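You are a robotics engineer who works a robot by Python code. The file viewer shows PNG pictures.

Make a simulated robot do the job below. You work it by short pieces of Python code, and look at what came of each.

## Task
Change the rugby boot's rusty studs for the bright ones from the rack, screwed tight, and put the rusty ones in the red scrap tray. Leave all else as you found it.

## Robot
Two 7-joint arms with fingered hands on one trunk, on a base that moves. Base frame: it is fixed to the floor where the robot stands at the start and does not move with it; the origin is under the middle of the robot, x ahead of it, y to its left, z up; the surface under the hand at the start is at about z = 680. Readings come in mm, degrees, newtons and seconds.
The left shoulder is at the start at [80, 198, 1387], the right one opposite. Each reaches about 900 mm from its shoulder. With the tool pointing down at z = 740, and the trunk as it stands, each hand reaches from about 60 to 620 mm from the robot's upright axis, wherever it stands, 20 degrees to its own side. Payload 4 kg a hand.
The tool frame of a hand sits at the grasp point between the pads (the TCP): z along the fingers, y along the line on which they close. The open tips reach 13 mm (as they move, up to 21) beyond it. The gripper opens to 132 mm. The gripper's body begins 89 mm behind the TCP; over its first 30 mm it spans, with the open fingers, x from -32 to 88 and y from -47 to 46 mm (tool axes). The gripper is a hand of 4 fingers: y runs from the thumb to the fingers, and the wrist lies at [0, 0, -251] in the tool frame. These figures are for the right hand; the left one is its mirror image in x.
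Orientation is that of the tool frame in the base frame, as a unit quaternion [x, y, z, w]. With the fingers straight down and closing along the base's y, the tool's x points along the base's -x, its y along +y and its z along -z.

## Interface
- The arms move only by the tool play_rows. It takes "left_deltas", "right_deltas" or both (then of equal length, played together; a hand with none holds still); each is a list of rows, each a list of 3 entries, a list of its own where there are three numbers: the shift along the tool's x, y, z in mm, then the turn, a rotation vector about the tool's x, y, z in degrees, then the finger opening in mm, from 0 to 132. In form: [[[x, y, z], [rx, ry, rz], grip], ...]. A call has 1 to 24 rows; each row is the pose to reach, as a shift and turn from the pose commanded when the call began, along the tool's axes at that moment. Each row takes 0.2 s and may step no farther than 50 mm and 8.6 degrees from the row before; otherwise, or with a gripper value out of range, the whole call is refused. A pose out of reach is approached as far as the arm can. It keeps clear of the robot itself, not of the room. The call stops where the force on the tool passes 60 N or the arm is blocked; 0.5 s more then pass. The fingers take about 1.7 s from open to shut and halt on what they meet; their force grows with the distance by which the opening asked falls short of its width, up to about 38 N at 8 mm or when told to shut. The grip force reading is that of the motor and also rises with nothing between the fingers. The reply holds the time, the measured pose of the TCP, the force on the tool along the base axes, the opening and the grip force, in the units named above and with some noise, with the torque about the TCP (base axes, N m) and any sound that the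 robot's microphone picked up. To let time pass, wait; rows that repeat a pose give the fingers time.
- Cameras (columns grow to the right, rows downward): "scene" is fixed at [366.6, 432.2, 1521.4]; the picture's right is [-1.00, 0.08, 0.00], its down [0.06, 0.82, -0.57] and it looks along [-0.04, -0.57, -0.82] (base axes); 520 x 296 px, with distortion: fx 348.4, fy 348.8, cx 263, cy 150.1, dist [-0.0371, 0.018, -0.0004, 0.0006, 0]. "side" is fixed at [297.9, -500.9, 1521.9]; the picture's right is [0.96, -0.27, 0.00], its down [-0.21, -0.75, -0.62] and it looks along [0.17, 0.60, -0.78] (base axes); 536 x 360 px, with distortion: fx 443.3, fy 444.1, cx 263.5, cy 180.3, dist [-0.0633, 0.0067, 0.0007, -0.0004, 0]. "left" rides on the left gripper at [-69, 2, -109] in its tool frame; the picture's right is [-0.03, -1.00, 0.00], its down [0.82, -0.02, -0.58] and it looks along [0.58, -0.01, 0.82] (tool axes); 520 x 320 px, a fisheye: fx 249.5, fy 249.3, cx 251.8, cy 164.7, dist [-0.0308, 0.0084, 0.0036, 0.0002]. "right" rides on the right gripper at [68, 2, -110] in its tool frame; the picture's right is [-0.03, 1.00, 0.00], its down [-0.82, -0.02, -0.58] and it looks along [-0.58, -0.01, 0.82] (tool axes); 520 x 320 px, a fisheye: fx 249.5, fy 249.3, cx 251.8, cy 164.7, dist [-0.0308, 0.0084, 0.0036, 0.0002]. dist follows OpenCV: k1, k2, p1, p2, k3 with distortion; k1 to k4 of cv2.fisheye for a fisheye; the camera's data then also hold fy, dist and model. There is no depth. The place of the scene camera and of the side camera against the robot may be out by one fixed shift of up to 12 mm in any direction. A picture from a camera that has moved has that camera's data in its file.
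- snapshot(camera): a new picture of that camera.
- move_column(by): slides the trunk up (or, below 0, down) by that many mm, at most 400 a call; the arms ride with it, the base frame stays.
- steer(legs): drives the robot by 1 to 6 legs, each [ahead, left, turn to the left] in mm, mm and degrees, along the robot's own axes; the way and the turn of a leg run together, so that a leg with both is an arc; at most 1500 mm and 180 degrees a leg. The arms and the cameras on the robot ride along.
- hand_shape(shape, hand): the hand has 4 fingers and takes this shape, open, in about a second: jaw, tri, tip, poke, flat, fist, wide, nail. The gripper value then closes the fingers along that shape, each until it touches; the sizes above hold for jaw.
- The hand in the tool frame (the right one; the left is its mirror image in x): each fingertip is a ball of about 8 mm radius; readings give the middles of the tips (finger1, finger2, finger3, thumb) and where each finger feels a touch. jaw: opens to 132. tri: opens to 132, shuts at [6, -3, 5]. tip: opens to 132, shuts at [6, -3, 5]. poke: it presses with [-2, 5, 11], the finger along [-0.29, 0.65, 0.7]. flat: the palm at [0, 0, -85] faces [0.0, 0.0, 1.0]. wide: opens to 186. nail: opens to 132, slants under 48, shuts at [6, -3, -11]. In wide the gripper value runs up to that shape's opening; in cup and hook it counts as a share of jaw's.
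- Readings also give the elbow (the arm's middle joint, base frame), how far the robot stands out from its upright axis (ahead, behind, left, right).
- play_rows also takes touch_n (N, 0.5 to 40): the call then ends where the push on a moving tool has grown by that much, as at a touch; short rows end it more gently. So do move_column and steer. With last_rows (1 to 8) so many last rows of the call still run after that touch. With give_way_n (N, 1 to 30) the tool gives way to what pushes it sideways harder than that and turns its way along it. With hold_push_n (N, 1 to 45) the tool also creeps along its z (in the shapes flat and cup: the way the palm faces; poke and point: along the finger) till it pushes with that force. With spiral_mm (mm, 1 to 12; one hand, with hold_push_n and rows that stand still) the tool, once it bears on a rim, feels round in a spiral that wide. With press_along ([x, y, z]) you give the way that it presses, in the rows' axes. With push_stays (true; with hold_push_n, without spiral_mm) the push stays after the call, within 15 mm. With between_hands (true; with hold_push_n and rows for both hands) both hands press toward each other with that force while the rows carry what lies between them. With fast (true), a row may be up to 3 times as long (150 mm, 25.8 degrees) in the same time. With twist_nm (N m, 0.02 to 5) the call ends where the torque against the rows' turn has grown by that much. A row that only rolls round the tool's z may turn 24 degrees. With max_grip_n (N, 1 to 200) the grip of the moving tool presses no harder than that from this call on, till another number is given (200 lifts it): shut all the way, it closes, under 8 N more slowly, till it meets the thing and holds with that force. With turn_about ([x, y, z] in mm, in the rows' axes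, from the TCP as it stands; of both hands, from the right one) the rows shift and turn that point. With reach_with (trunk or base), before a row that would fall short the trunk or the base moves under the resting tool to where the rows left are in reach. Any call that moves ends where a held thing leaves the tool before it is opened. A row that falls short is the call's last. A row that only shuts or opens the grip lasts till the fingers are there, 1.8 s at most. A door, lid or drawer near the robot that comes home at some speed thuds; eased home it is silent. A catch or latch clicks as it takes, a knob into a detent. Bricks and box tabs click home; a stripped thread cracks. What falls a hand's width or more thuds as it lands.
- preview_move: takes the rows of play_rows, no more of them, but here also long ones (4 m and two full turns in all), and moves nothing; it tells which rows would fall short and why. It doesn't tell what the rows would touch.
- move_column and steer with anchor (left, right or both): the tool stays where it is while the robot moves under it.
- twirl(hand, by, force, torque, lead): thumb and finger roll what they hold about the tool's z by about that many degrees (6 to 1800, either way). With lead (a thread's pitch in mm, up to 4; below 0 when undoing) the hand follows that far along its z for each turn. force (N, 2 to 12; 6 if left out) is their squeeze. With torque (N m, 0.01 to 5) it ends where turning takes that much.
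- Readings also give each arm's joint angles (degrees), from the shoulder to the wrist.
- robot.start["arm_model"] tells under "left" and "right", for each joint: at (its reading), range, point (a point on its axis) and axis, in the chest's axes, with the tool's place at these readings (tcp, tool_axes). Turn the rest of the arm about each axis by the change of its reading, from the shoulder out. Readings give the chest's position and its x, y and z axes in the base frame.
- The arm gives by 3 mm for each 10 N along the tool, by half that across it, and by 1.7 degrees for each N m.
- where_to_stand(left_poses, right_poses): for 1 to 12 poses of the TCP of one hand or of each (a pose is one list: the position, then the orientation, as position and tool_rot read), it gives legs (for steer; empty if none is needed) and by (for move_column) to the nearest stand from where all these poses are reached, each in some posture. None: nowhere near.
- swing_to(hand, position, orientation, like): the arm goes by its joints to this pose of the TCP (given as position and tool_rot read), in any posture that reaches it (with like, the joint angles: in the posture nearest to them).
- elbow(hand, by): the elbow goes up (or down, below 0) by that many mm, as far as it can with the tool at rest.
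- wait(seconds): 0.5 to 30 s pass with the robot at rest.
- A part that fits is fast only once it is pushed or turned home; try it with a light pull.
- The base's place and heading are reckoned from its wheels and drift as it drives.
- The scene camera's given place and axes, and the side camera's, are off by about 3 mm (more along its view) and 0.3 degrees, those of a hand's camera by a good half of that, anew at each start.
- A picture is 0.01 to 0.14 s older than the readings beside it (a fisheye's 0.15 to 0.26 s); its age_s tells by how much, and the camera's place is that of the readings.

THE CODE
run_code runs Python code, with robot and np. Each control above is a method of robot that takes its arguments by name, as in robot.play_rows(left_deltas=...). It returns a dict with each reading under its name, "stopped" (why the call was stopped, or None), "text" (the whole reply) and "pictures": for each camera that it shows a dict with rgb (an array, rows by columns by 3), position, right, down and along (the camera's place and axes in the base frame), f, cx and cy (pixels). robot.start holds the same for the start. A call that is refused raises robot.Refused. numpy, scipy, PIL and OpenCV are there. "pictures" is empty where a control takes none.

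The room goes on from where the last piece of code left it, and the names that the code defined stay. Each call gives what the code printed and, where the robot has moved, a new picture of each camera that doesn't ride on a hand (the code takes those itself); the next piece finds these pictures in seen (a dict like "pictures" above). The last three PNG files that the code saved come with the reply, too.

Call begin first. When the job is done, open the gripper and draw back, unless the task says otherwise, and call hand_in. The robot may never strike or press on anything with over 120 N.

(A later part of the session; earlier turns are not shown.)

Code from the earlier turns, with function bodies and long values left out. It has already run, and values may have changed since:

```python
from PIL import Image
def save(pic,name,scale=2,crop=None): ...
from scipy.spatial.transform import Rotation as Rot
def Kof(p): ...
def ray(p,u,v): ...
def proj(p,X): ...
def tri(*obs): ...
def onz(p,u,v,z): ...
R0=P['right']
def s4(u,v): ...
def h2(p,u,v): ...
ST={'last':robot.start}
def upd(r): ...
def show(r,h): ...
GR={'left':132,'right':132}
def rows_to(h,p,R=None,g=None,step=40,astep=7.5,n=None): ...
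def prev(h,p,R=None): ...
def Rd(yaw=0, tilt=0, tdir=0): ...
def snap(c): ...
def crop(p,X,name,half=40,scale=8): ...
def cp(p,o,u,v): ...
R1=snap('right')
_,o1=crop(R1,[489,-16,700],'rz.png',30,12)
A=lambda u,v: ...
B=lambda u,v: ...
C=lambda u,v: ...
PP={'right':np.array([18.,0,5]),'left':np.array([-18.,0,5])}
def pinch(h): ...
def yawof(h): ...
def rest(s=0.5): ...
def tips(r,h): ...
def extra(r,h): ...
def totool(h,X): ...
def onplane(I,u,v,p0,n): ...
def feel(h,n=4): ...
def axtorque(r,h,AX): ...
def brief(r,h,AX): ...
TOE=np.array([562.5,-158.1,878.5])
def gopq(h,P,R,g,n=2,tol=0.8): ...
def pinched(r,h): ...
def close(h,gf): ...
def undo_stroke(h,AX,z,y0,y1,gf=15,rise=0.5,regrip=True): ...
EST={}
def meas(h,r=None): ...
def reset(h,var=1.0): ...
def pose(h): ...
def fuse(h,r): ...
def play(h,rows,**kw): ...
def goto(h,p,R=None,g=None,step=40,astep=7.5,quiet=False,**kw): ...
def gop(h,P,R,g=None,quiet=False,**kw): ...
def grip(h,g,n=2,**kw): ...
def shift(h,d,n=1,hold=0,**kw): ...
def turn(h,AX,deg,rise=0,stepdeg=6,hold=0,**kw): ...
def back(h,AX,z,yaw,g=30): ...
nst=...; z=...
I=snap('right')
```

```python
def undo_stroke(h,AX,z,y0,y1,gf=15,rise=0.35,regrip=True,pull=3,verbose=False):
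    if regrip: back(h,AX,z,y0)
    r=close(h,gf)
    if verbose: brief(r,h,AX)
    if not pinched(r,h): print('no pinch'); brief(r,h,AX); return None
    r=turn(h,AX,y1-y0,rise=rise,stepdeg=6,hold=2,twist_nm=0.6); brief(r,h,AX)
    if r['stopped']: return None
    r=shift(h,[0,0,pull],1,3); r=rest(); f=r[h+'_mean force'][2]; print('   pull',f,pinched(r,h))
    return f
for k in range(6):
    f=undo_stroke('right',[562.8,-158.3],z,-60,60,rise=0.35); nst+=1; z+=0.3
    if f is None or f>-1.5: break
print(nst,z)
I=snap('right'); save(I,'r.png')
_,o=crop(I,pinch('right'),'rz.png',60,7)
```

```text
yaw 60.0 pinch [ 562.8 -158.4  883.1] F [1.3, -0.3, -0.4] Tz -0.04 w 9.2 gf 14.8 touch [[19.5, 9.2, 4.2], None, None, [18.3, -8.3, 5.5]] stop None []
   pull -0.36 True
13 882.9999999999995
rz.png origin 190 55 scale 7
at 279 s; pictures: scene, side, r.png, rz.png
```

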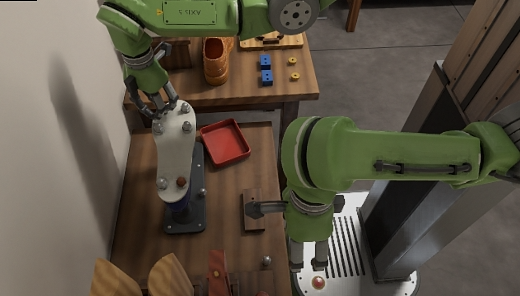

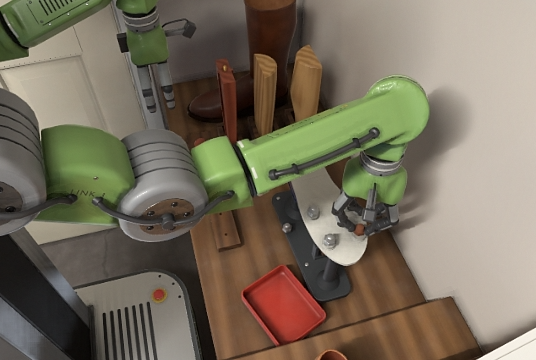

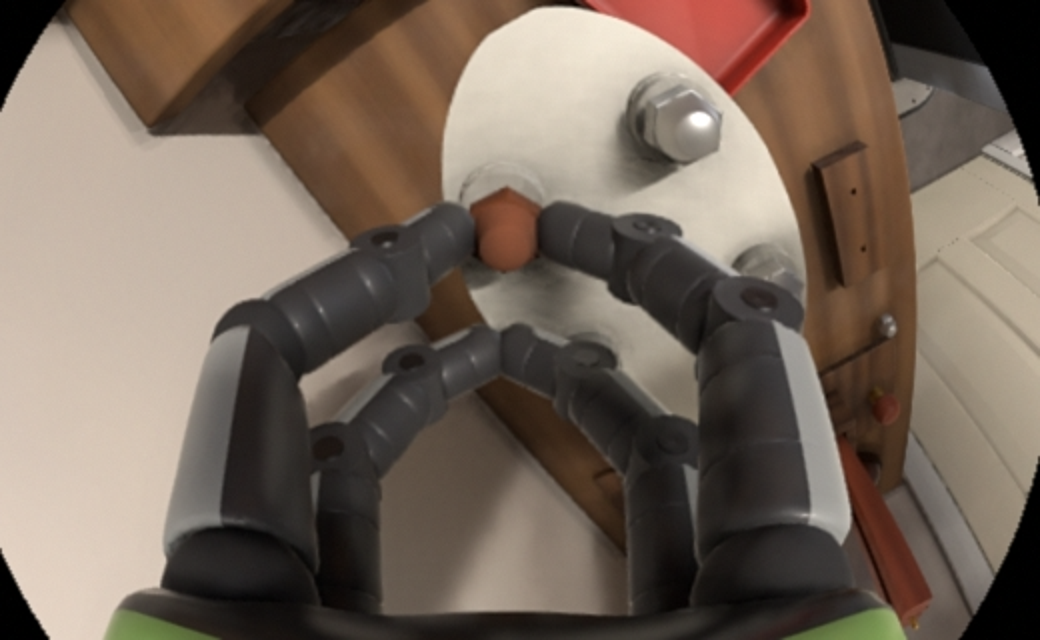

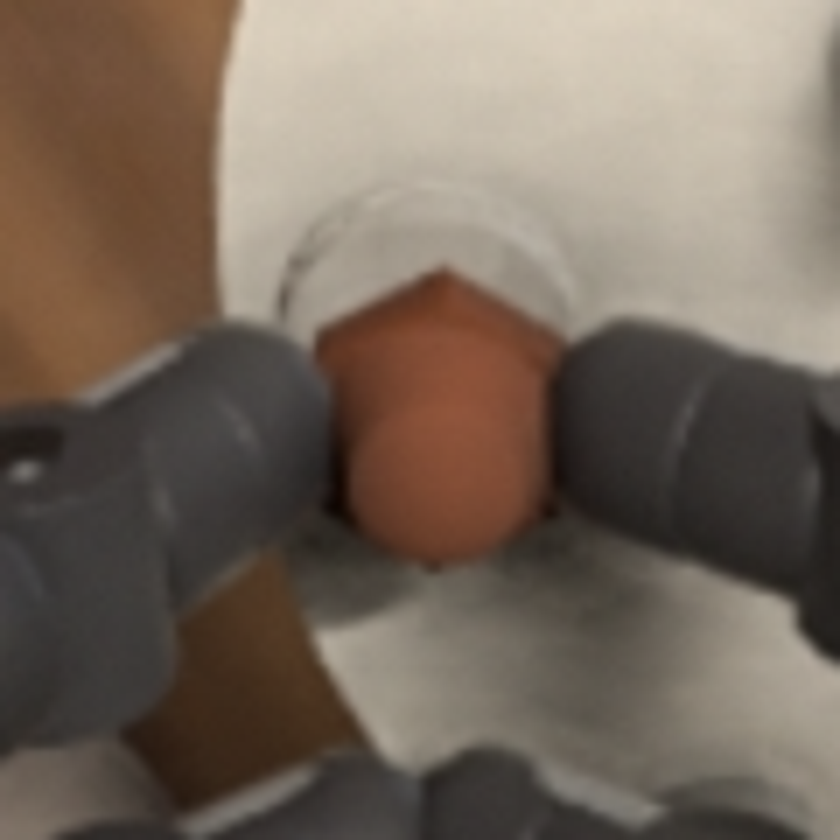

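```python
for d in [3,4,10]:
    r=shift('right',[0,0,d],3,2); r=rest(); print(r['right_mean force'],r.get('right_touch'))
    if r['right_mean force'][2]<-2: break
r=shift('right',[0,0,25],4,2); r=rest(); brief(r,'right',TOE)
I=snap('right'); save(I,'r.png')
_,o=crop(I,pinch('right')-[0,0,20],'rz.png',60,7)
S=snap('side'); crop(S,pinch('right')-[0,0,20],'sz.png',40,10)
```

```text
[0.12, 0.07, -0.5] [[19.4, 10.0, 3.8], None, None, [18.0, -7.8, 4.8]]
[-0.15, 0.26, -0.23] [[19.1, 10.4, 4.4], None, None, [17.7, -7.7, 4.5]]
[0.07, -0.24, -0.51] [[18.9, 11.0, 3.9], None, None, [16.8, -8.2, 4.9]]
yaw 60.0 pinch [ 563.1 -158.2  927.6] F [0.2, -0.1, -0.7] Tz 0.01 w 8.8 gf 15.6 touch [[18.7, 9.2, 4.9], None, None, [17.4, -8.0, 5.5]] stop None []
rz.png origin 190 42 scale 7
sz.png origin 321 180 scale 10
at 286 s; pictures: scene, side, r.png, rz.png, sz.png
```

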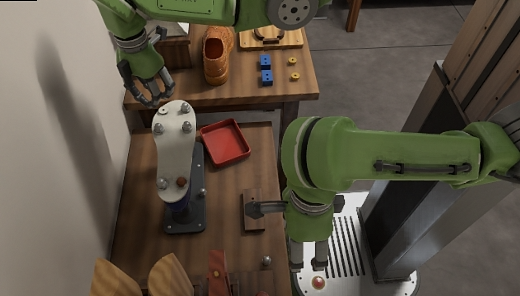

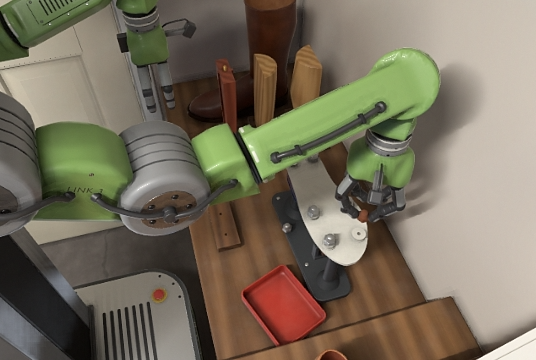

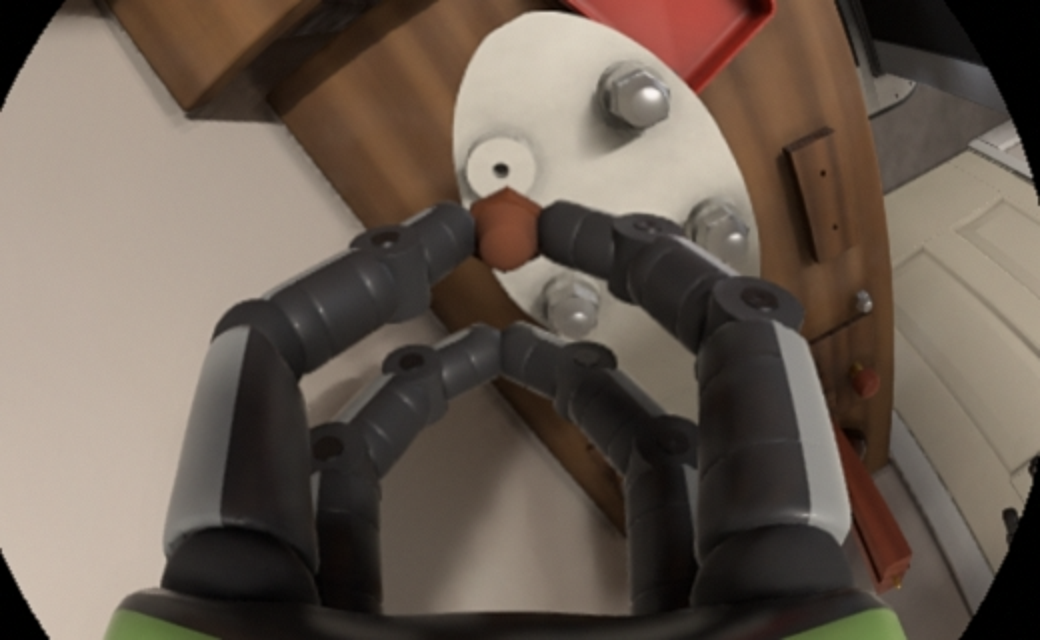

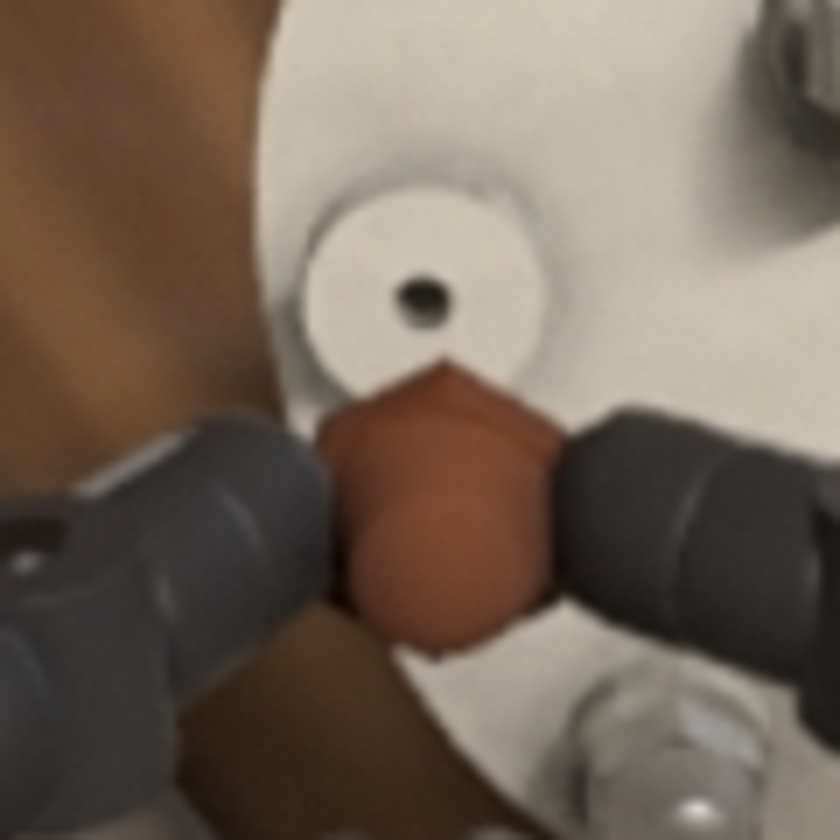

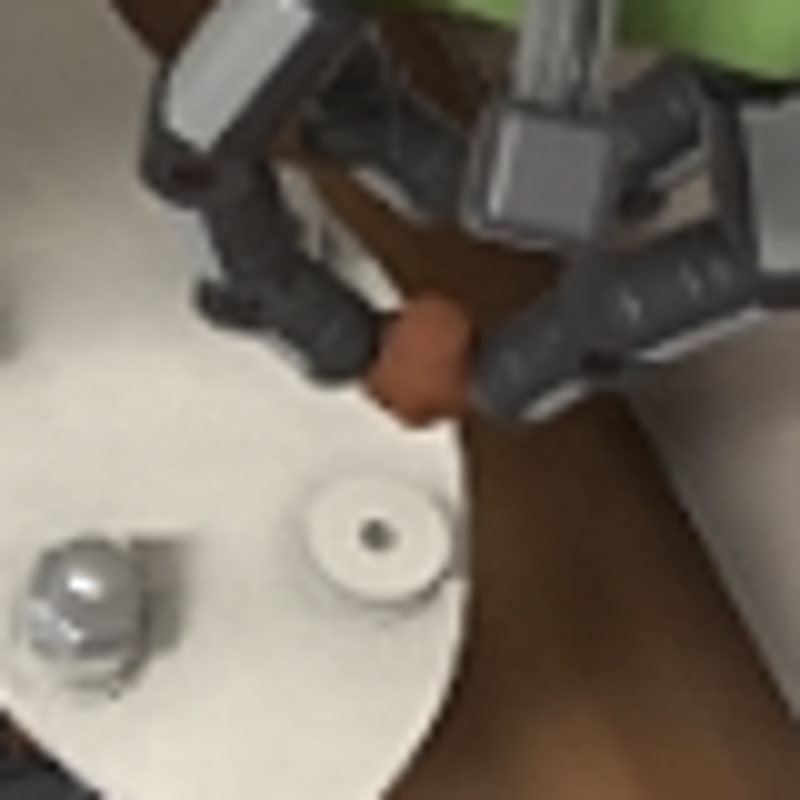

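```python
Ih=I; oh=o
print('hole at z872',onz(*cp(I,o,424,302),872))
def fix(I,h):
    # give the picture the filtered pose instead of the noisy reading
    pm,Rm=meas(h); p,R=pose(h); J=dict(I); Q=R*Rm.inv()
    J['position']=p+Q.apply(I['position']-pm)
    for k in ['right','down','along']: J[k]=Q.apply(I[k])
    return J
print('hole at z872 (filtered)',onz(*cp(fix(I,'right'),o,424,302),872))
HOLD_REF=I
cs=[onz(*h2(R0,*uv),698) for uv in [(418,160),(549,108),(592,210),(465,258)]]
print(np.array(cs),np.mean(cs,0))
cs=[onz(*s4(*uv),698) for uv in [(480,280),(612,235),(684,368),(545,425)]]
print(np.array(cs),np.mean(cs,0))
gop('right',[480,-160,935],Rd(30),step=25)
gop('right',[405,-155,920],Rd(0),step=25)
gop('right',[400,-150,780],Rd(0),step=25)
I=snap('right'); save(I,'r.png')
```

```text
hole at z872 [ 563.1 -157.8  872. ]
hole at z872 (filtered) [ 564. -158.  872.]
[[ 398.7 -259.4  698. ]
 [ 352.9 -138.2  698. ]
 [ 453.7  -95.5  698. ]
 [ 504.1 -221.5  698. ]] [ 427.3 -178.7  698. ]
[[ 506.7 -231.3  698. ]
 [ 406.3 -267.6  698. ]
 [ 358.1 -139.1  698. ]
 [ 457.8  -98.2  698. ]] [ 432.2 -184.   698. ]
pinch [ 480.1 -160.1  935. ] yaw 30.0
t 287.2 stop: None | pos [496.0, -151.6, 939.9] rot [-0.259, 0.966, 0.001, -0.003] F [0.8, -0.3, -0.3] T [0.0, -0.02, -0.03] w 8.7 gf 15.1 J [-6.4, -3.1, 39.7, 74.2, 123.0, 144.2, 9.3]
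   > right_touch: [[18.9, 10.3, 4.8], -, -, [17.8, -7.5, 4.5]]
pinch [ 404.9 -155.   920.1] yaw 0.0
t 288.9 stop: None | pos [422.4, -154.9, 925.3] rot [-0.001, 1.0, 0.0, -0.001] F [-1.3, 0.5, -0.8] T [0.02, 0.01, 0.0] w 8.7 gf 15.3 J [-7.1, -15.8, 36.9, 91.3, 120.2, 147.8, 37.1]
   > right_touch: [[19.1, 10.4, 5.8], -, -, [18.0, -7.9, 5.2]]
pinch [ 400.  -150.7  780.1] yaw 0.0
t 290.5 stop: None | pos [418.1, -152.8, 785.5] rot [-0.001, 1.0, 0.0, 0.0] F [0.4, 0.8, 0.1] T [-0.01, 0.0, -0.01] w 8.7 gf 14.7 J [-7.7, -6.8, 13.6, 84.2, 144.1, 110.7, 61.7]
   > right_touch: [[18.6, 10.3, 5.6], -, -, [18.1, -8.3, 5.3]]
at 291 s; pictures: scene, side, r.png
```

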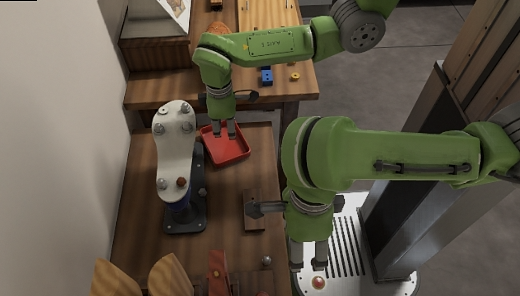

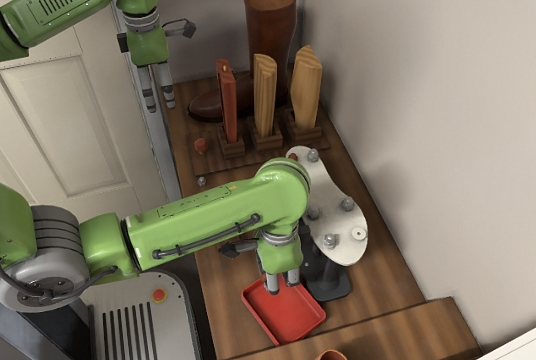

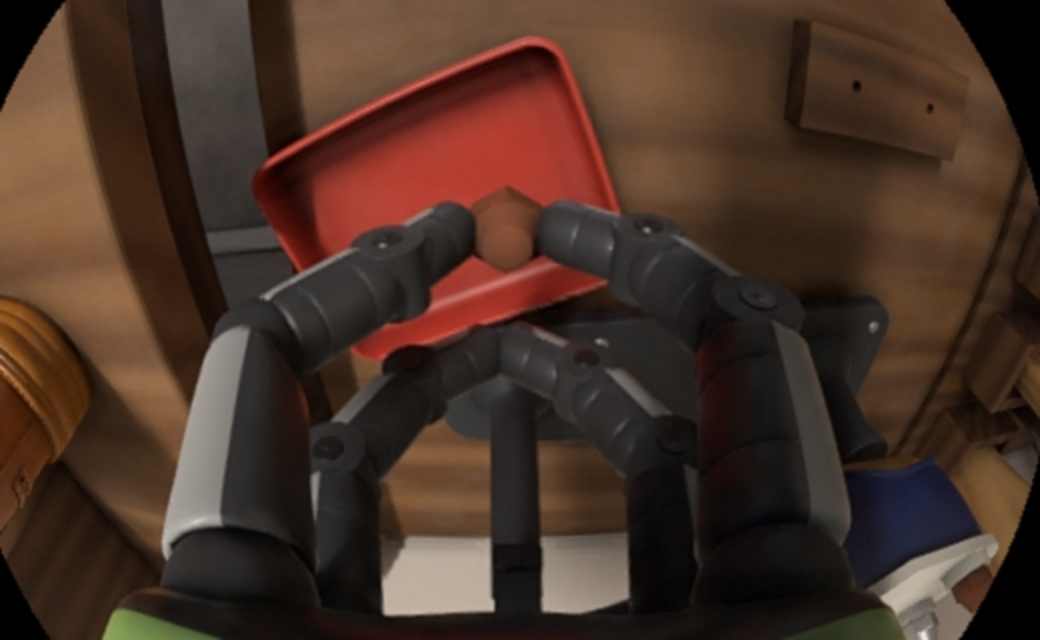

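```python
gop('right',[410,-190,725],Rd(20),step=20)
r=shift('right',[0,0,-40],20,0,touch_n=2); show(r,'right'); print(pinch('right'))
r=rest(); print(r['right_mean force'],r.get('right_touch'),pinch('right'))
I=snap('right'); save(I,'r.png')
```

```text
pinch [ 409.9 -189.9  725.2] yaw 20.0
t 292.2 stop: None | pos [426.4, -183.5, 730.8] rot [-0.175, 0.985, 0.003, 0.0] F [0.2, 0.1, 0.3] T [0.02, -0.01, 0.02] w 8.6 gf 14.9 J [-2.2, -1.5, 8.3, 73.8, 150.9, 96.6, 42.7]
   > right_touch: [[19.0, 10.4, 5.0], -, -, [18.0, -7.7, 5.5]]
t 296.0 stop: stopped in row 17 (right hand): the force on the tool changed by as much as was asked; the commanded pose now lies on the row's line, as far along as the tool got | pos [427.1, -183.3, 700.7] rot [-0.175, 0.985, 0.003, 0.0] F [0.6, -0.5, 0.8] T [0.0, 0.0, -0.02] w 8.5 gf 15.0 J [-2.2, 2.0, 4.9, 67.9, 154.1, 88.9, 46.0]
   > right_touch: [[18.5, 10.2, 3.2], -, -, [17.9, -8.1, 4.5]]
[ 410.2 -189.5  695.7]
[-0.04, -0.3, 0.16] [[18.8, 10.0, 5.3], None, None, [17.4, -8.1, 5.0]] [ 410.2 -189.5  695.7]
at 297 s; pictures: scene, side, r.png
```

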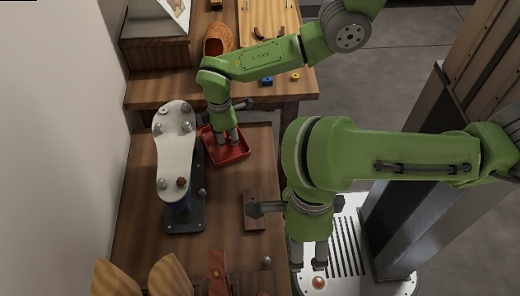

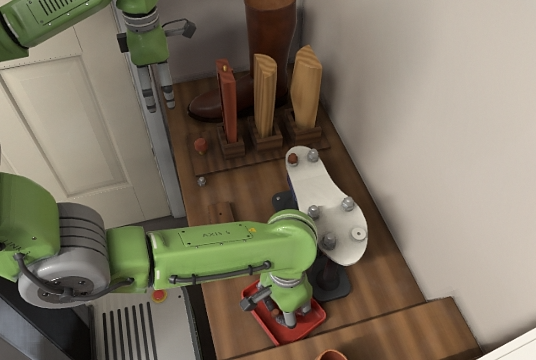

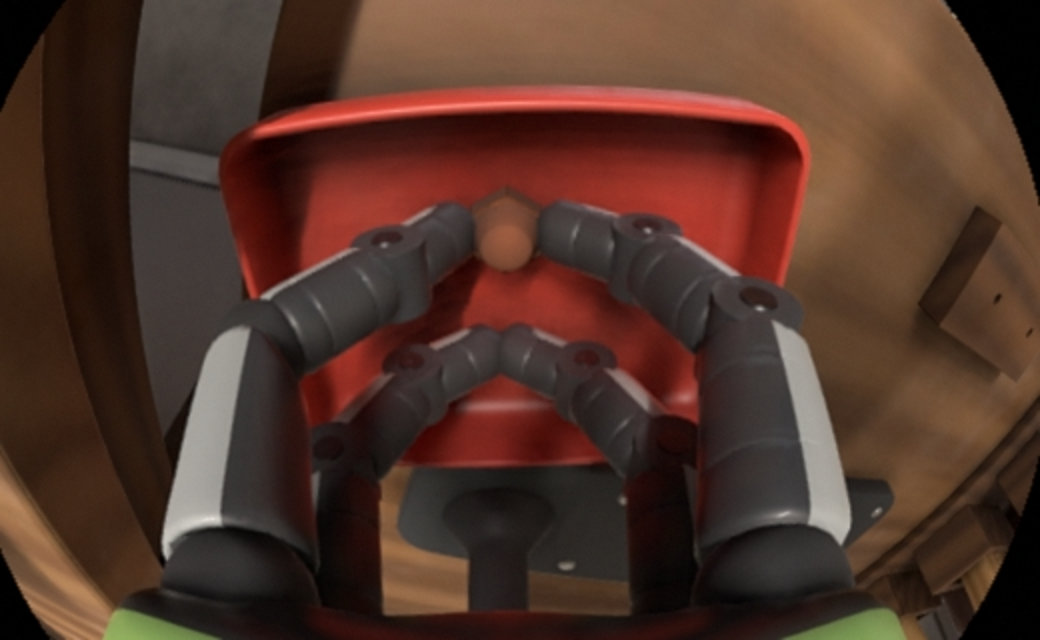

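```python
grip('right',32,3); rest()
shift('right',[0,0,40],4,2); rest()
I=snap('right'); save(I,'r.png'); crop(I,[410,-190,692],'rz.png',40,8)
gop('right',[380,-150,800],Rd(0),g=60)
```

```text
rz.png origin 210 47 scale 8
pinch [ 379.9 -149.8  800.1] yaw -0.1
t 302.0 stop: None | pos [397.6, -149.6, 805.3] rot [0.002, 1.0, -0.004, 0.004] F [0.5, -0.4, -0.4] T [-0.02, 0.0, -0.03] w 59.7 gf 0.0 J [-9.1, -12.3, 16.8, 90.1, 141.0, 115.7, 60.8]
at 302 s; pictures: scene, side, r.png, rz.png
```

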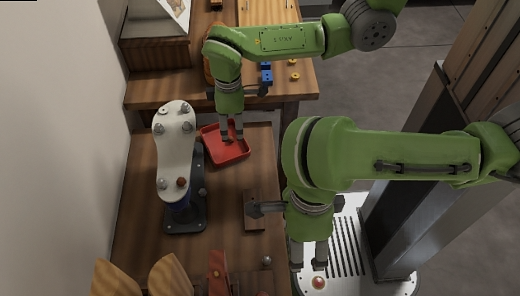

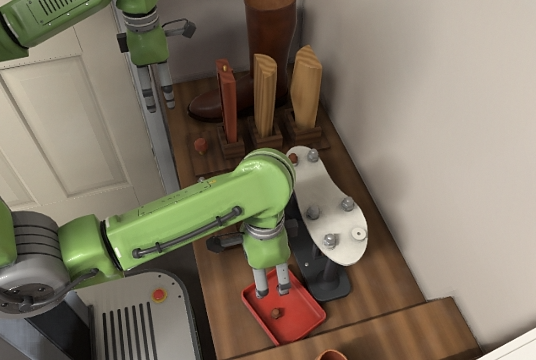

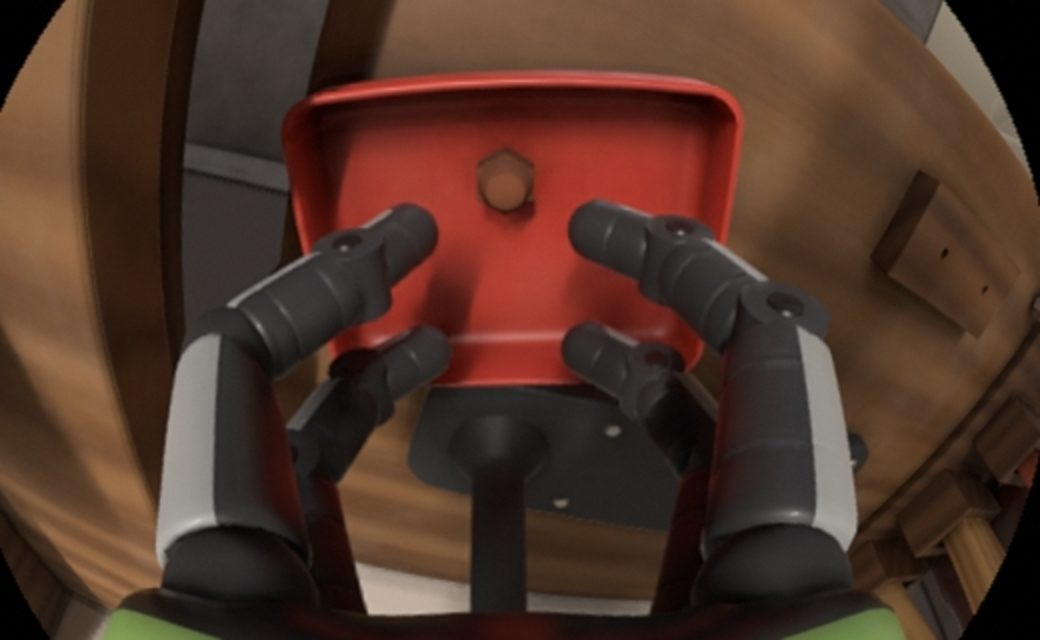

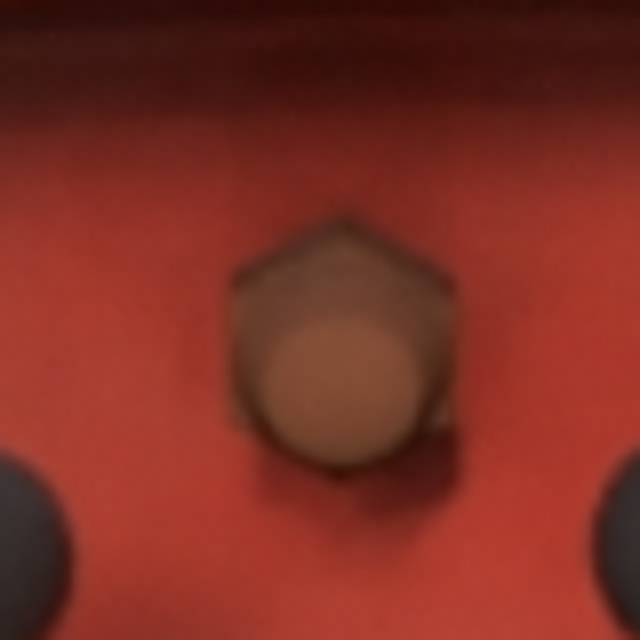

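```python
gop('right',[380,-120,920],Rd(0),g=90,quiet=True)
W={}
for nm,p,yaw in [('a',[450,30,925],0),('b',[510,40,905],0),('c',[500,20,905],50)]:
    goto('right',p,Rd(yaw),g=100); r=rest(); fuse('right',r); W[nm]=fix(snap('right'),'right')
OW={}; ims=[]
for nm in 'abc':
    im,OW[nm]=crop(W[nm],[510,41,862],None,22,12); ims.append(im)
def hcat(ims,name):
    Wd=sum(i.width for i in ims); o=Image.new('RGB',(Wd,max(i.height for i in ims))); x=0
    for i in ims: o.paste(i,(x,0)); x+=i.width
    o.save(name)
save(W['a'],'a.png'); save(W['b'],'b.png'); hcat(ims,'z.png')
```

```text
t 305.0 stop: None | pos [448.7, 29.7, 923.0] rot [-0.001, 1.0, 0.0, -0.001] F [-0.2, -0.4, 0.0] T [0.02, 0.0, 0.01] w 96.9 gf 0.0 J [-31.7, 6.2, 24.2, 79.8, 124.2, 142.5, 65.6]
t 306.7 stop: None | pos [508.5, 41.1, 905.7] rot [-0.001, 1.0, 0.0, -0.001] F [0.5, -0.3, -0.6] T [0.01, -0.01, 0.02] w 96.9 gf 0.1 J [-29.1, 20.3, 14.8, 67.9, 133.5, 129.2, 72.4]
t 309.3 stop: None | pos [501.5, 20.0, 904.1] rot [-0.422, 0.907, -0.001, -0.001] F [0.4, 0.1, 0.2] T [-0.01, 0.02, -0.01] w 96.9 gf 0.0 J [-27.5, 13.9, 21.7, 67.9, 132.9, 130.1, 20.5]
None origin 247 150 scale 12
None origin 232 96 scale 12
None origin 239 125 scale 12
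at 310 s; pictures: scene, side, a.png, b.png, z.png
```

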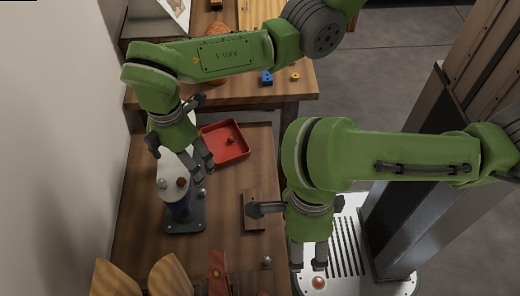

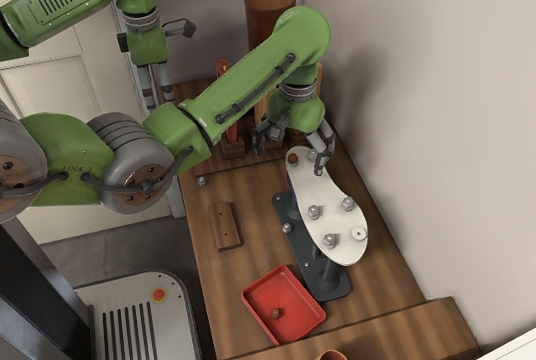

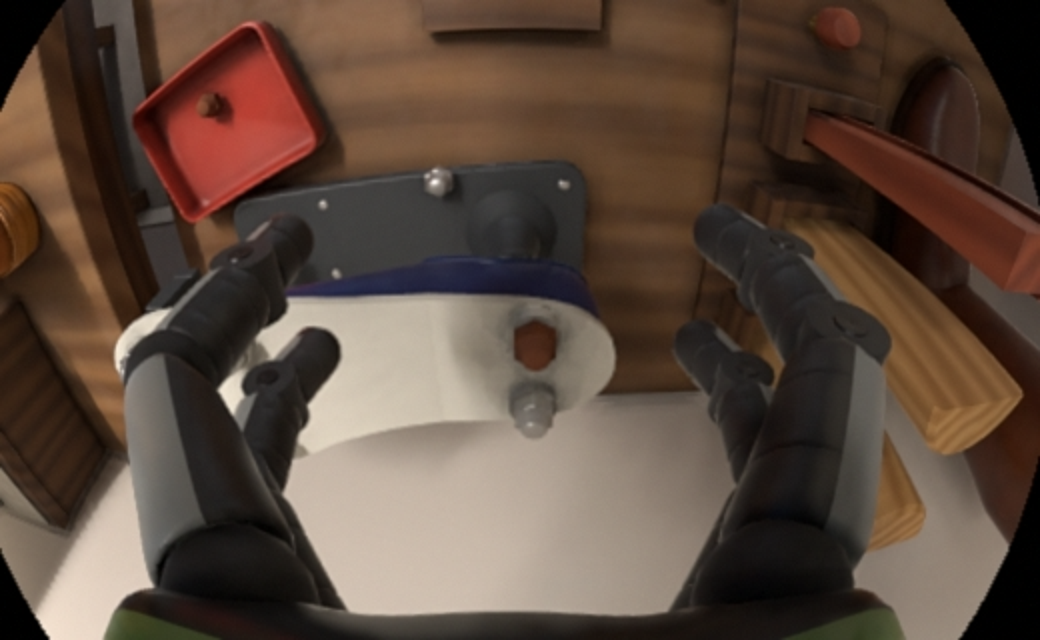

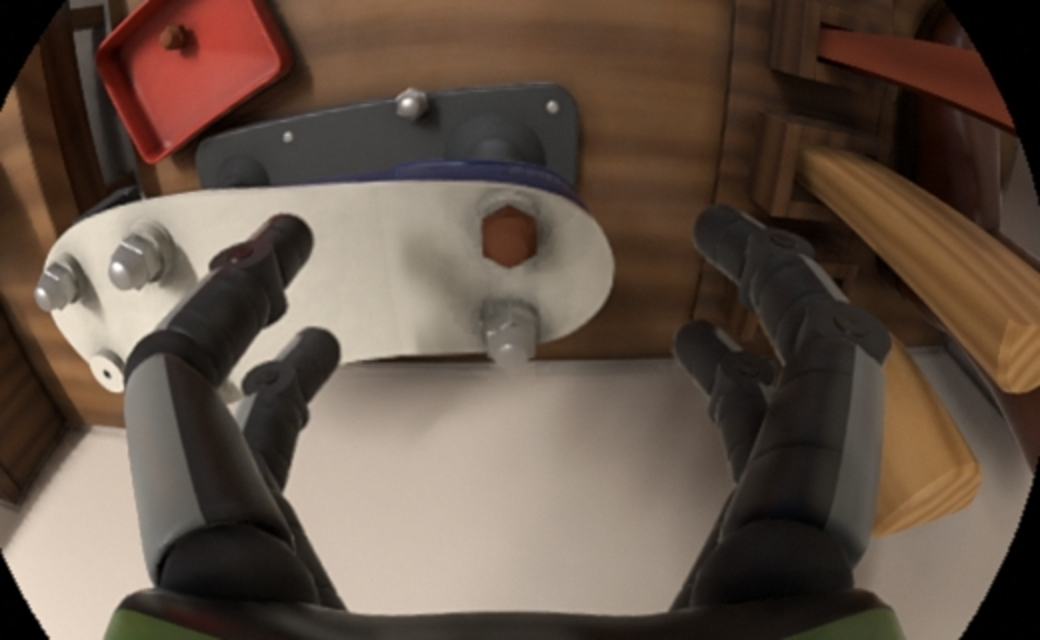

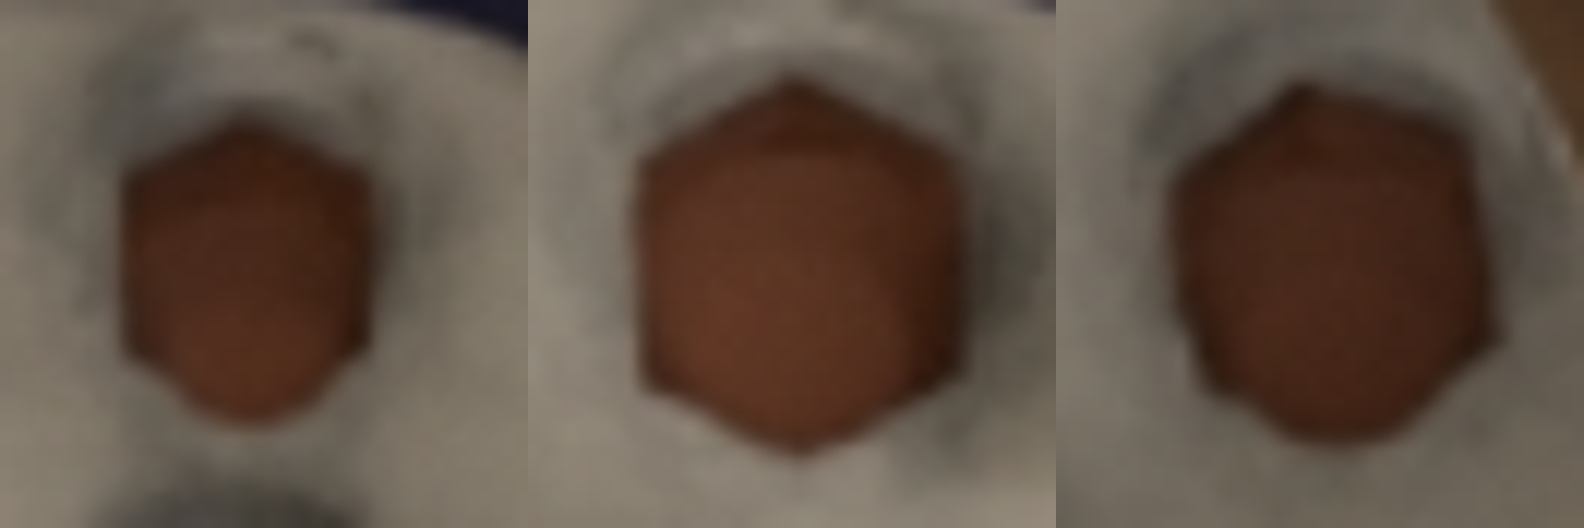

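```python
A=lambda u,v:cp(W['a'],OW['a'],u,v); B=lambda u,v:cp(W['b'],OW['b'],u-528,v); C=lambda u,v:cp(W['c'],OW['c'],u-1056,v)
print('near corner bottom',tri(A(246,112),B(793,72),C(1465,128)))
print('left near corner',tri(A(122,180),B(640,160),C(1300,83)))
print('right near corner',tri(A(372,182),B(958,155)))
print('left far top corner',tri(A(125,355),B(643,390)))
print('right far top corner',tri(A(368,350),B(963,380),))
print('bright heel',tri(h2(W['a'],534,425),h2(W['b'],511,353)))
print('sole edge',[onz(*h2(W['b'],u,v),848).round() for u,v in [(300,185),(350,182),(400,181),(450,181),(500,183),(550,192)]])
print('crease',tri(h2(W['a'],431,294),h2(W['b'],384,181)))
print('blue edge',tri(h2(W['a'],428,259),h2(W['b'],400,163)))
print('plate stud',tri(h2(W['a'],437,186),h2(W['b'],409,106),cp(R1,o1,378,462)))
print('plate screw',tri(h2(W['a'],564,184),h2(W['b'],552,106)))
```

```text
near corner bottom (array([499. ,  40.5, 858.3]), array([1.1, 0.8, 0.4]))
left near corner (array([504.2,  31.7, 858.6]), array([1. , 0.8, 0.3]))
right near corner (array([505.4,  49.6, 857.1]), array([0.8, 0.8]))
left far top corner (array([518.7,  31.4, 859.8]), array([0.7, 0.7]))
right far top corner (array([517.8,  49.6, 860.9]), array([0.9, 0.9]))
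bright heel (array([560. ,  40.7, 861.2]), array([0.6, 0.6]))
sole edge [array([491., -35., 848.]), array([492., -15., 848.]), array([493.,   4., 848.]), array([494.,  21., 848.]), array([496.,  39., 848.]), array([499.,  56., 848.])]
crease (array([495.5,  -5.4, 840.7]), array([1.2, 1.2]))
blue edge (array([503.9, -12.6, 787.7]), array([3.3, 3.3]))
plate stud (array([485.7, -16.1, 718.8]), array([1.6, 0.7, 1.1]))
plate screw (array([493.7,  69.9, 694.4]), array([0.7, 0.7]))
at 310 s; pictures: none, as the robot has not moved
```

```python
PAIR={'right':(0,3),'left':(0,3)}
def usepair(h,front):
    s=1 if h=='right' else -1
    PP[h]=np.array([18.*s*(1 if front else -1),0,5]); PAIR[h]=(0,3) if front else (1,2)
def pinched(r,h):
    t=r.get(h+'_touch'); i,j=PAIR[h]; return bool(t) and t[i] is not None and t[j] is not None
def feel(h,n=4):
    cs=[];ws=[]; i,j=PAIR[h]
    for k in range(n):
        r=rest(); t=r.get(h+'_touch')
        if pinched(r,h):
            p,R=pose(h); c=(np.array(t[i])+np.array(t[j]))/2; cs.append(np.r_[c,p+R.apply(c)]); ws.append(t[i][1]-t[j][1])
    if not cs: print('no pinch',r.get(h+'_touch')); return None
    c=np.mean(cs,0); print('touch centre tool',c[:3],'base',c[3:],'width %.1f'%np.mean(ws),'F',r[h+'_mean force'],'yaw %.1f'%yawof(h),'gf',r[h+'_finger_force'], t)
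    return c
usepair('right',False)
HEEL=np.array([509.8,40.7,865.])
gop('right',HEEL+[0,0,30],Rd(0),g=32)
gop('right',HEEL+[0,0,2],Rd(0),g=32,touch_n=3,step=5)
r=rest(); print(r['right_mean force'],r.get('right_touch'))
I=fix(snap('right'),'right'); save(I,'r.png')
_,o=crop(I,pinch('right'),'rz.png',40,10)
```

```text
pinch [510.   40.8 895. ] yaw 0.0
t 311.9 stop: None | pos [493.1, 41.1, 900.2] rot [0.0, 1.0, -0.003, -0.001] F [-0.3, -0.9, 1.3] T [-0.01, 0.05, 0.0] w 31.4 gf 0.0 J [-30.1, 16.9, 15.9, 70.7, 132.7, 130.3, 72.9]
pinch [509.9  40.6 867.1] yaw 0.0
t 313.7 stop: None | pos [492.5, 40.2, 872.8] rot [0.0, 1.0, -0.003, -0.001] F [0.6, -0.2, 0.8] T [0.03, 0.01, -0.01] w 30.9 gf 0.1 J [-30.1, 18.0, 12.2, 68.8, 137.2, 123.1, 77.4]
[0.14, 0.21, 0.13] None
rz.png origin 211 134 scale 10
at 314 s; pictures: scene, side, r.png, rz.png
```

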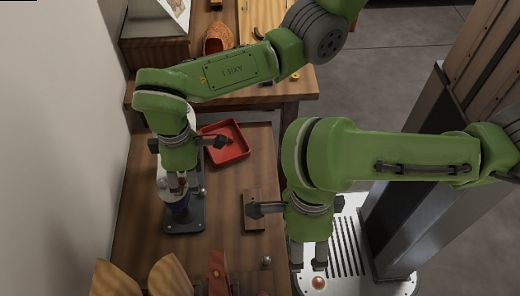

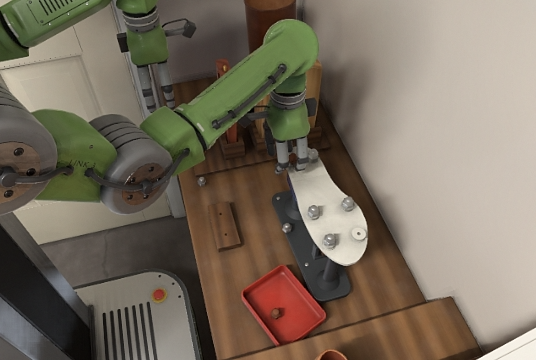

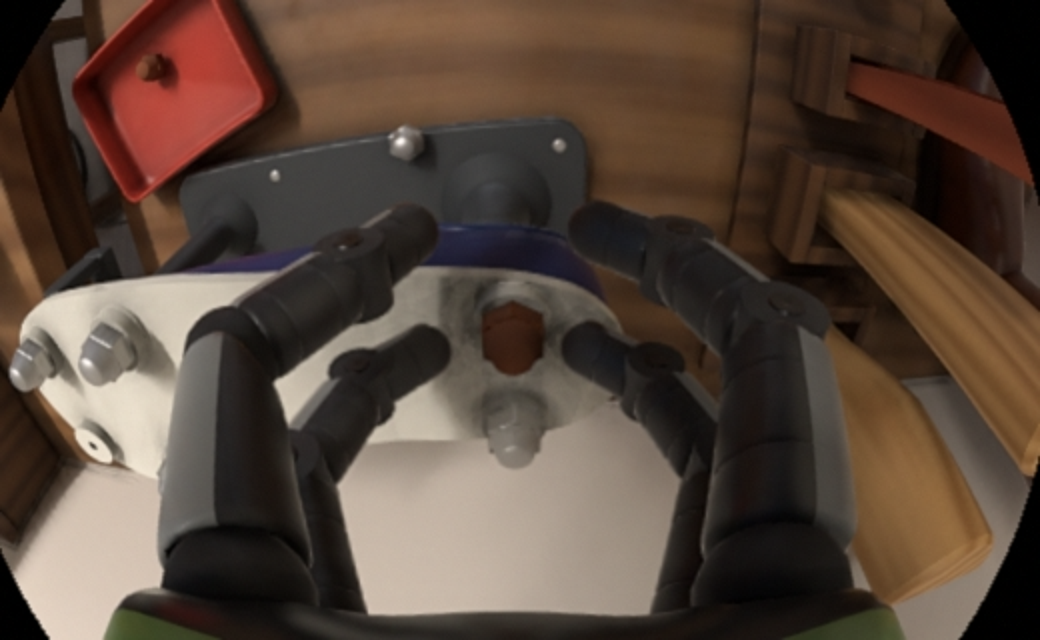

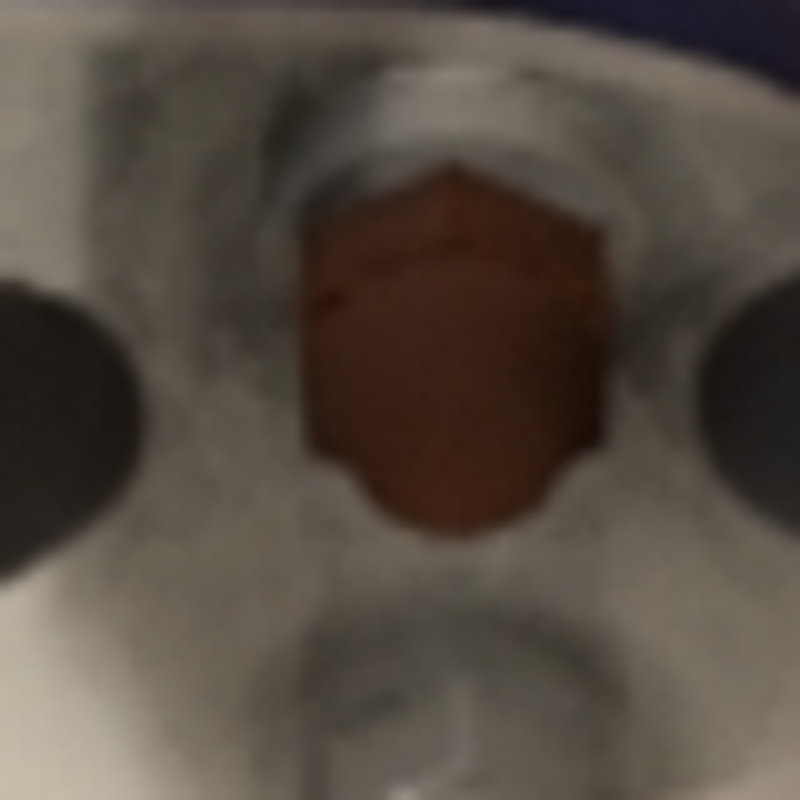

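```python
from scipy.optimize import least_squares
def hexpt(c,k,top,yaw=0,H=7.5):
    a=np.radians(180+60*k+yaw); return np.array([c[0]+10.39*np.cos(a),c[1]+10.39*np.sin(a),c[2]+(H if top else 0)])
def fithex(obs,x0):
    def res(x): return np.concatenate([proj(p,hexpt(x,k,t,x[3],x[4]))-[u,v] for (p,u,v),k,t in obs]+[[(x[4]-7.5)*0.3]])
    s=least_squares(res,np.r_[x0,0,7.5]); print('hex fit',s.x,'rms %.2f'%np.sqrt(np.mean(s.fun**2))); return s.x
D=lambda u,v:cp(I,o,u,v)
obs=[(D(455,160),0,0),(D(457,243),0,1),(D(303,232),1,0),(D(603,235),-1,0),(D(308,452),2,1),(D(605,447),-2,1)]
fithex(obs,[510,41,857])
obs2=[(A(246,112),0,0),(B(793,72),0,0),(C(1465,128),0,0),(A(122,180),1,0),(B(640,160),1,0),(C(1300,83),1,0),(A(372,182),-1,0),(B(958,155),-1,0),(A(125,355),2,1),(B(643,390),2,1),(A(368,350),-2,1),(B(963,380),-2,1)]
fithex(obs2,[510,41,857]); fithex(obs+obs2,[510,41,857])
gop('right',[510,42,864],Rd(0),g=30,touch_n=3,step=3)
close('right',8); c0=feel('right')
back('right',[510,42],864,-60)
close('right',8); c1=feel('right')
I=fix(snap('right'),'right'); save(I,'r.png')
_,o=crop(I,pinch('right'),'rz.png',40,10)
```

```text
hex fit [511.8  43.5 854.4  -1.1   8.3] rms 0.24
hex fit [509.9  40.7 857.8  -0.5   7.5] rms 0.80
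hex fit [511.2  42.1 855.1  -1.5   8.2] rms 1.50
pinch [509.8  42.3 863.9] yaw 0.0
t 315.2 stop: None | pos [490.8, 43.8, 868.5] rot [-0.001, 1.0, -0.003, -0.001] F [0.5, -0.2, 0.5] T [0.0, 0.03, -0.02] w 30.1 gf 0.1 J [-30.4, 18.4, 11.7, 68.4, 137.8, 122.1, 78.1]
touch centre tool [-18.    0.4   5.5] base [509.8  42.7 863.4] width 19.4 F [0.44, -0.62, -0.51] yaw 0.0 gf 8.1 [None, [-17.9, 10.2, 5.1], [-18.0, -9.3, 6.4], None]
touch centre tool [-18.   -0.1   6. ] base [509.9  42.1 863.2] width 17.9 F [0.65, 0.67, -0.43] yaw -60.0 gf 8.7 [None, [-18.3, 8.7, 5.5], [-17.2, -9.4, 6.1], None]
rz.png origin 215 131 scale 10
at 328 s; pictures: scene, side, r.png, rz.png
```

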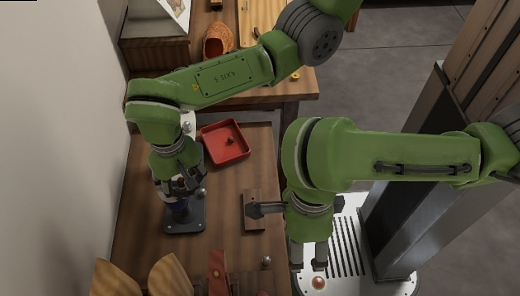

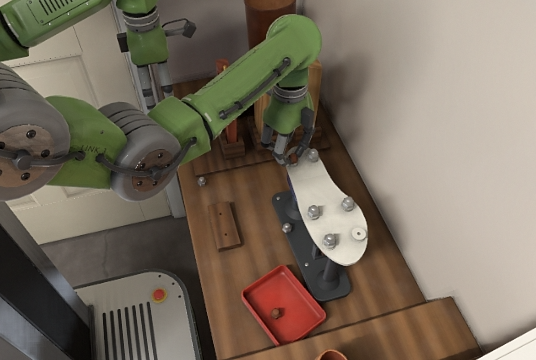

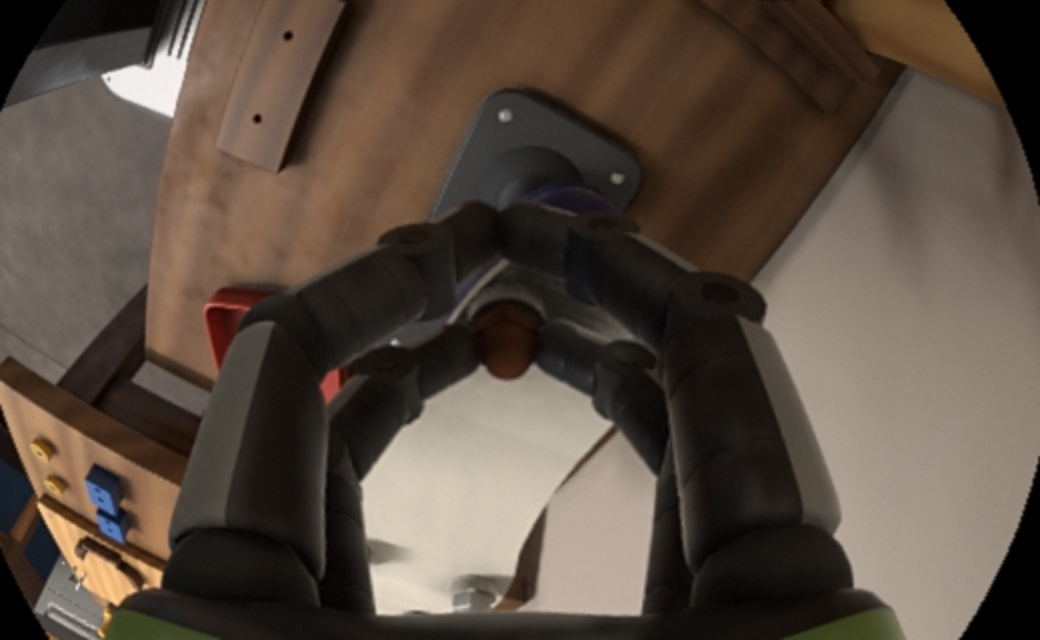

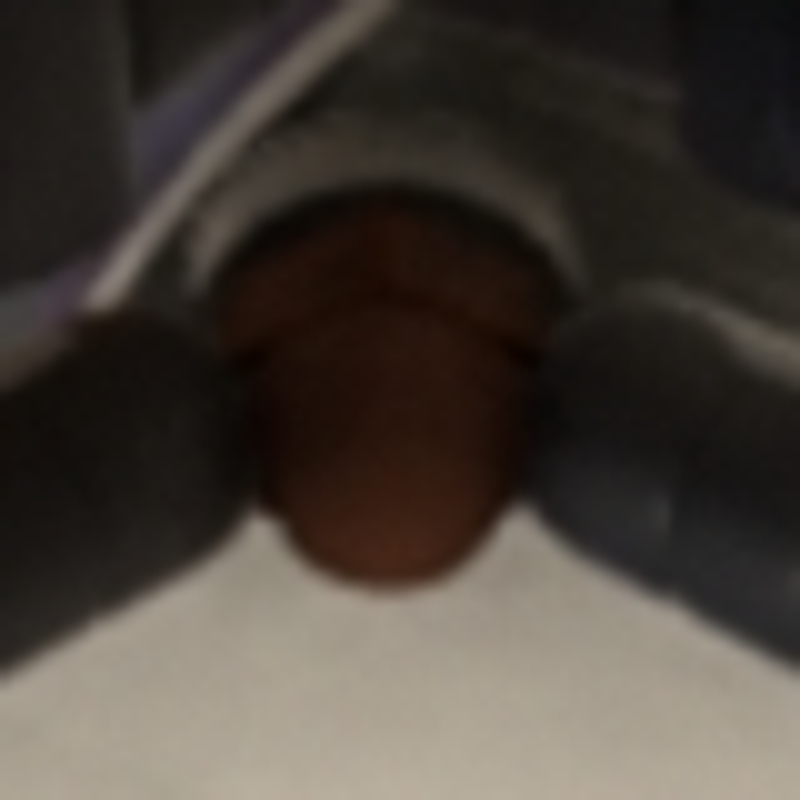

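```python
HEEL=np.array([509.7,42.5,863.])
back('right',HEEL,862.8,-60)
r=close('right',30); brief(r,'right',HEEL)
for i in range(4):
    r=turn('right',HEEL,10,stepdeg=2.5,hold=1,twist_nm=0.8); brief(r,'right',HEEL)
    if r['stopped']: break
I=snap('right'); save(I,'r.png')
_,o=crop(I,pinch('right'),'rz.png',40,10)
```

```text
yaw -60.0 pinch [509.8  42.6 862.6] F [-0.1, -0.4, -2.7] Tz 0.04 w 2.1 gf 29.9 touch [None, [-17.7, 8.4, 4.5], [-17.7, -9.3, 3.9], None] stop None []
yaw -50.0 pinch [509.8  42.6 862.6] F [0.5, 1.1, -1.3] Tz -0.28 w 1.9 gf 29.9 touch [None, [-17.6, 9.9, 5.8], [-18.8, -9.6, 5.0], None] stop None []
yaw -40.0 pinch [509.8  42.6 862.6] F [2.0, 0.7, -2.0] Tz -0.15 w 1.9 gf 30.1 touch [None, [-17.6, 10.2, 5.4], [-19.5, -9.0, 4.7], None] stop None []
yaw -30.0 pinch [509.7  42.6 862.6] F [1.5, -0.1, -0.3] Tz -0.06 w 1.9 gf 30.0 touch [None, [-17.4, 9.5, 4.7], [-19.1, -8.9, 3.6], None] stop None []
yaw -20.0 pinch [509.7  42.6 862.6] F [1.2, -1.9, -1.9] Tz -0.03 w 1.9 gf 29.6 touch [None, [-17.4, 9.7, 3.2], [-19.0, -8.7, 4.5], None] stop None []
rz.png origin 214 134 scale 10
at 338 s; pictures: scene, side, r.png, rz.png
```

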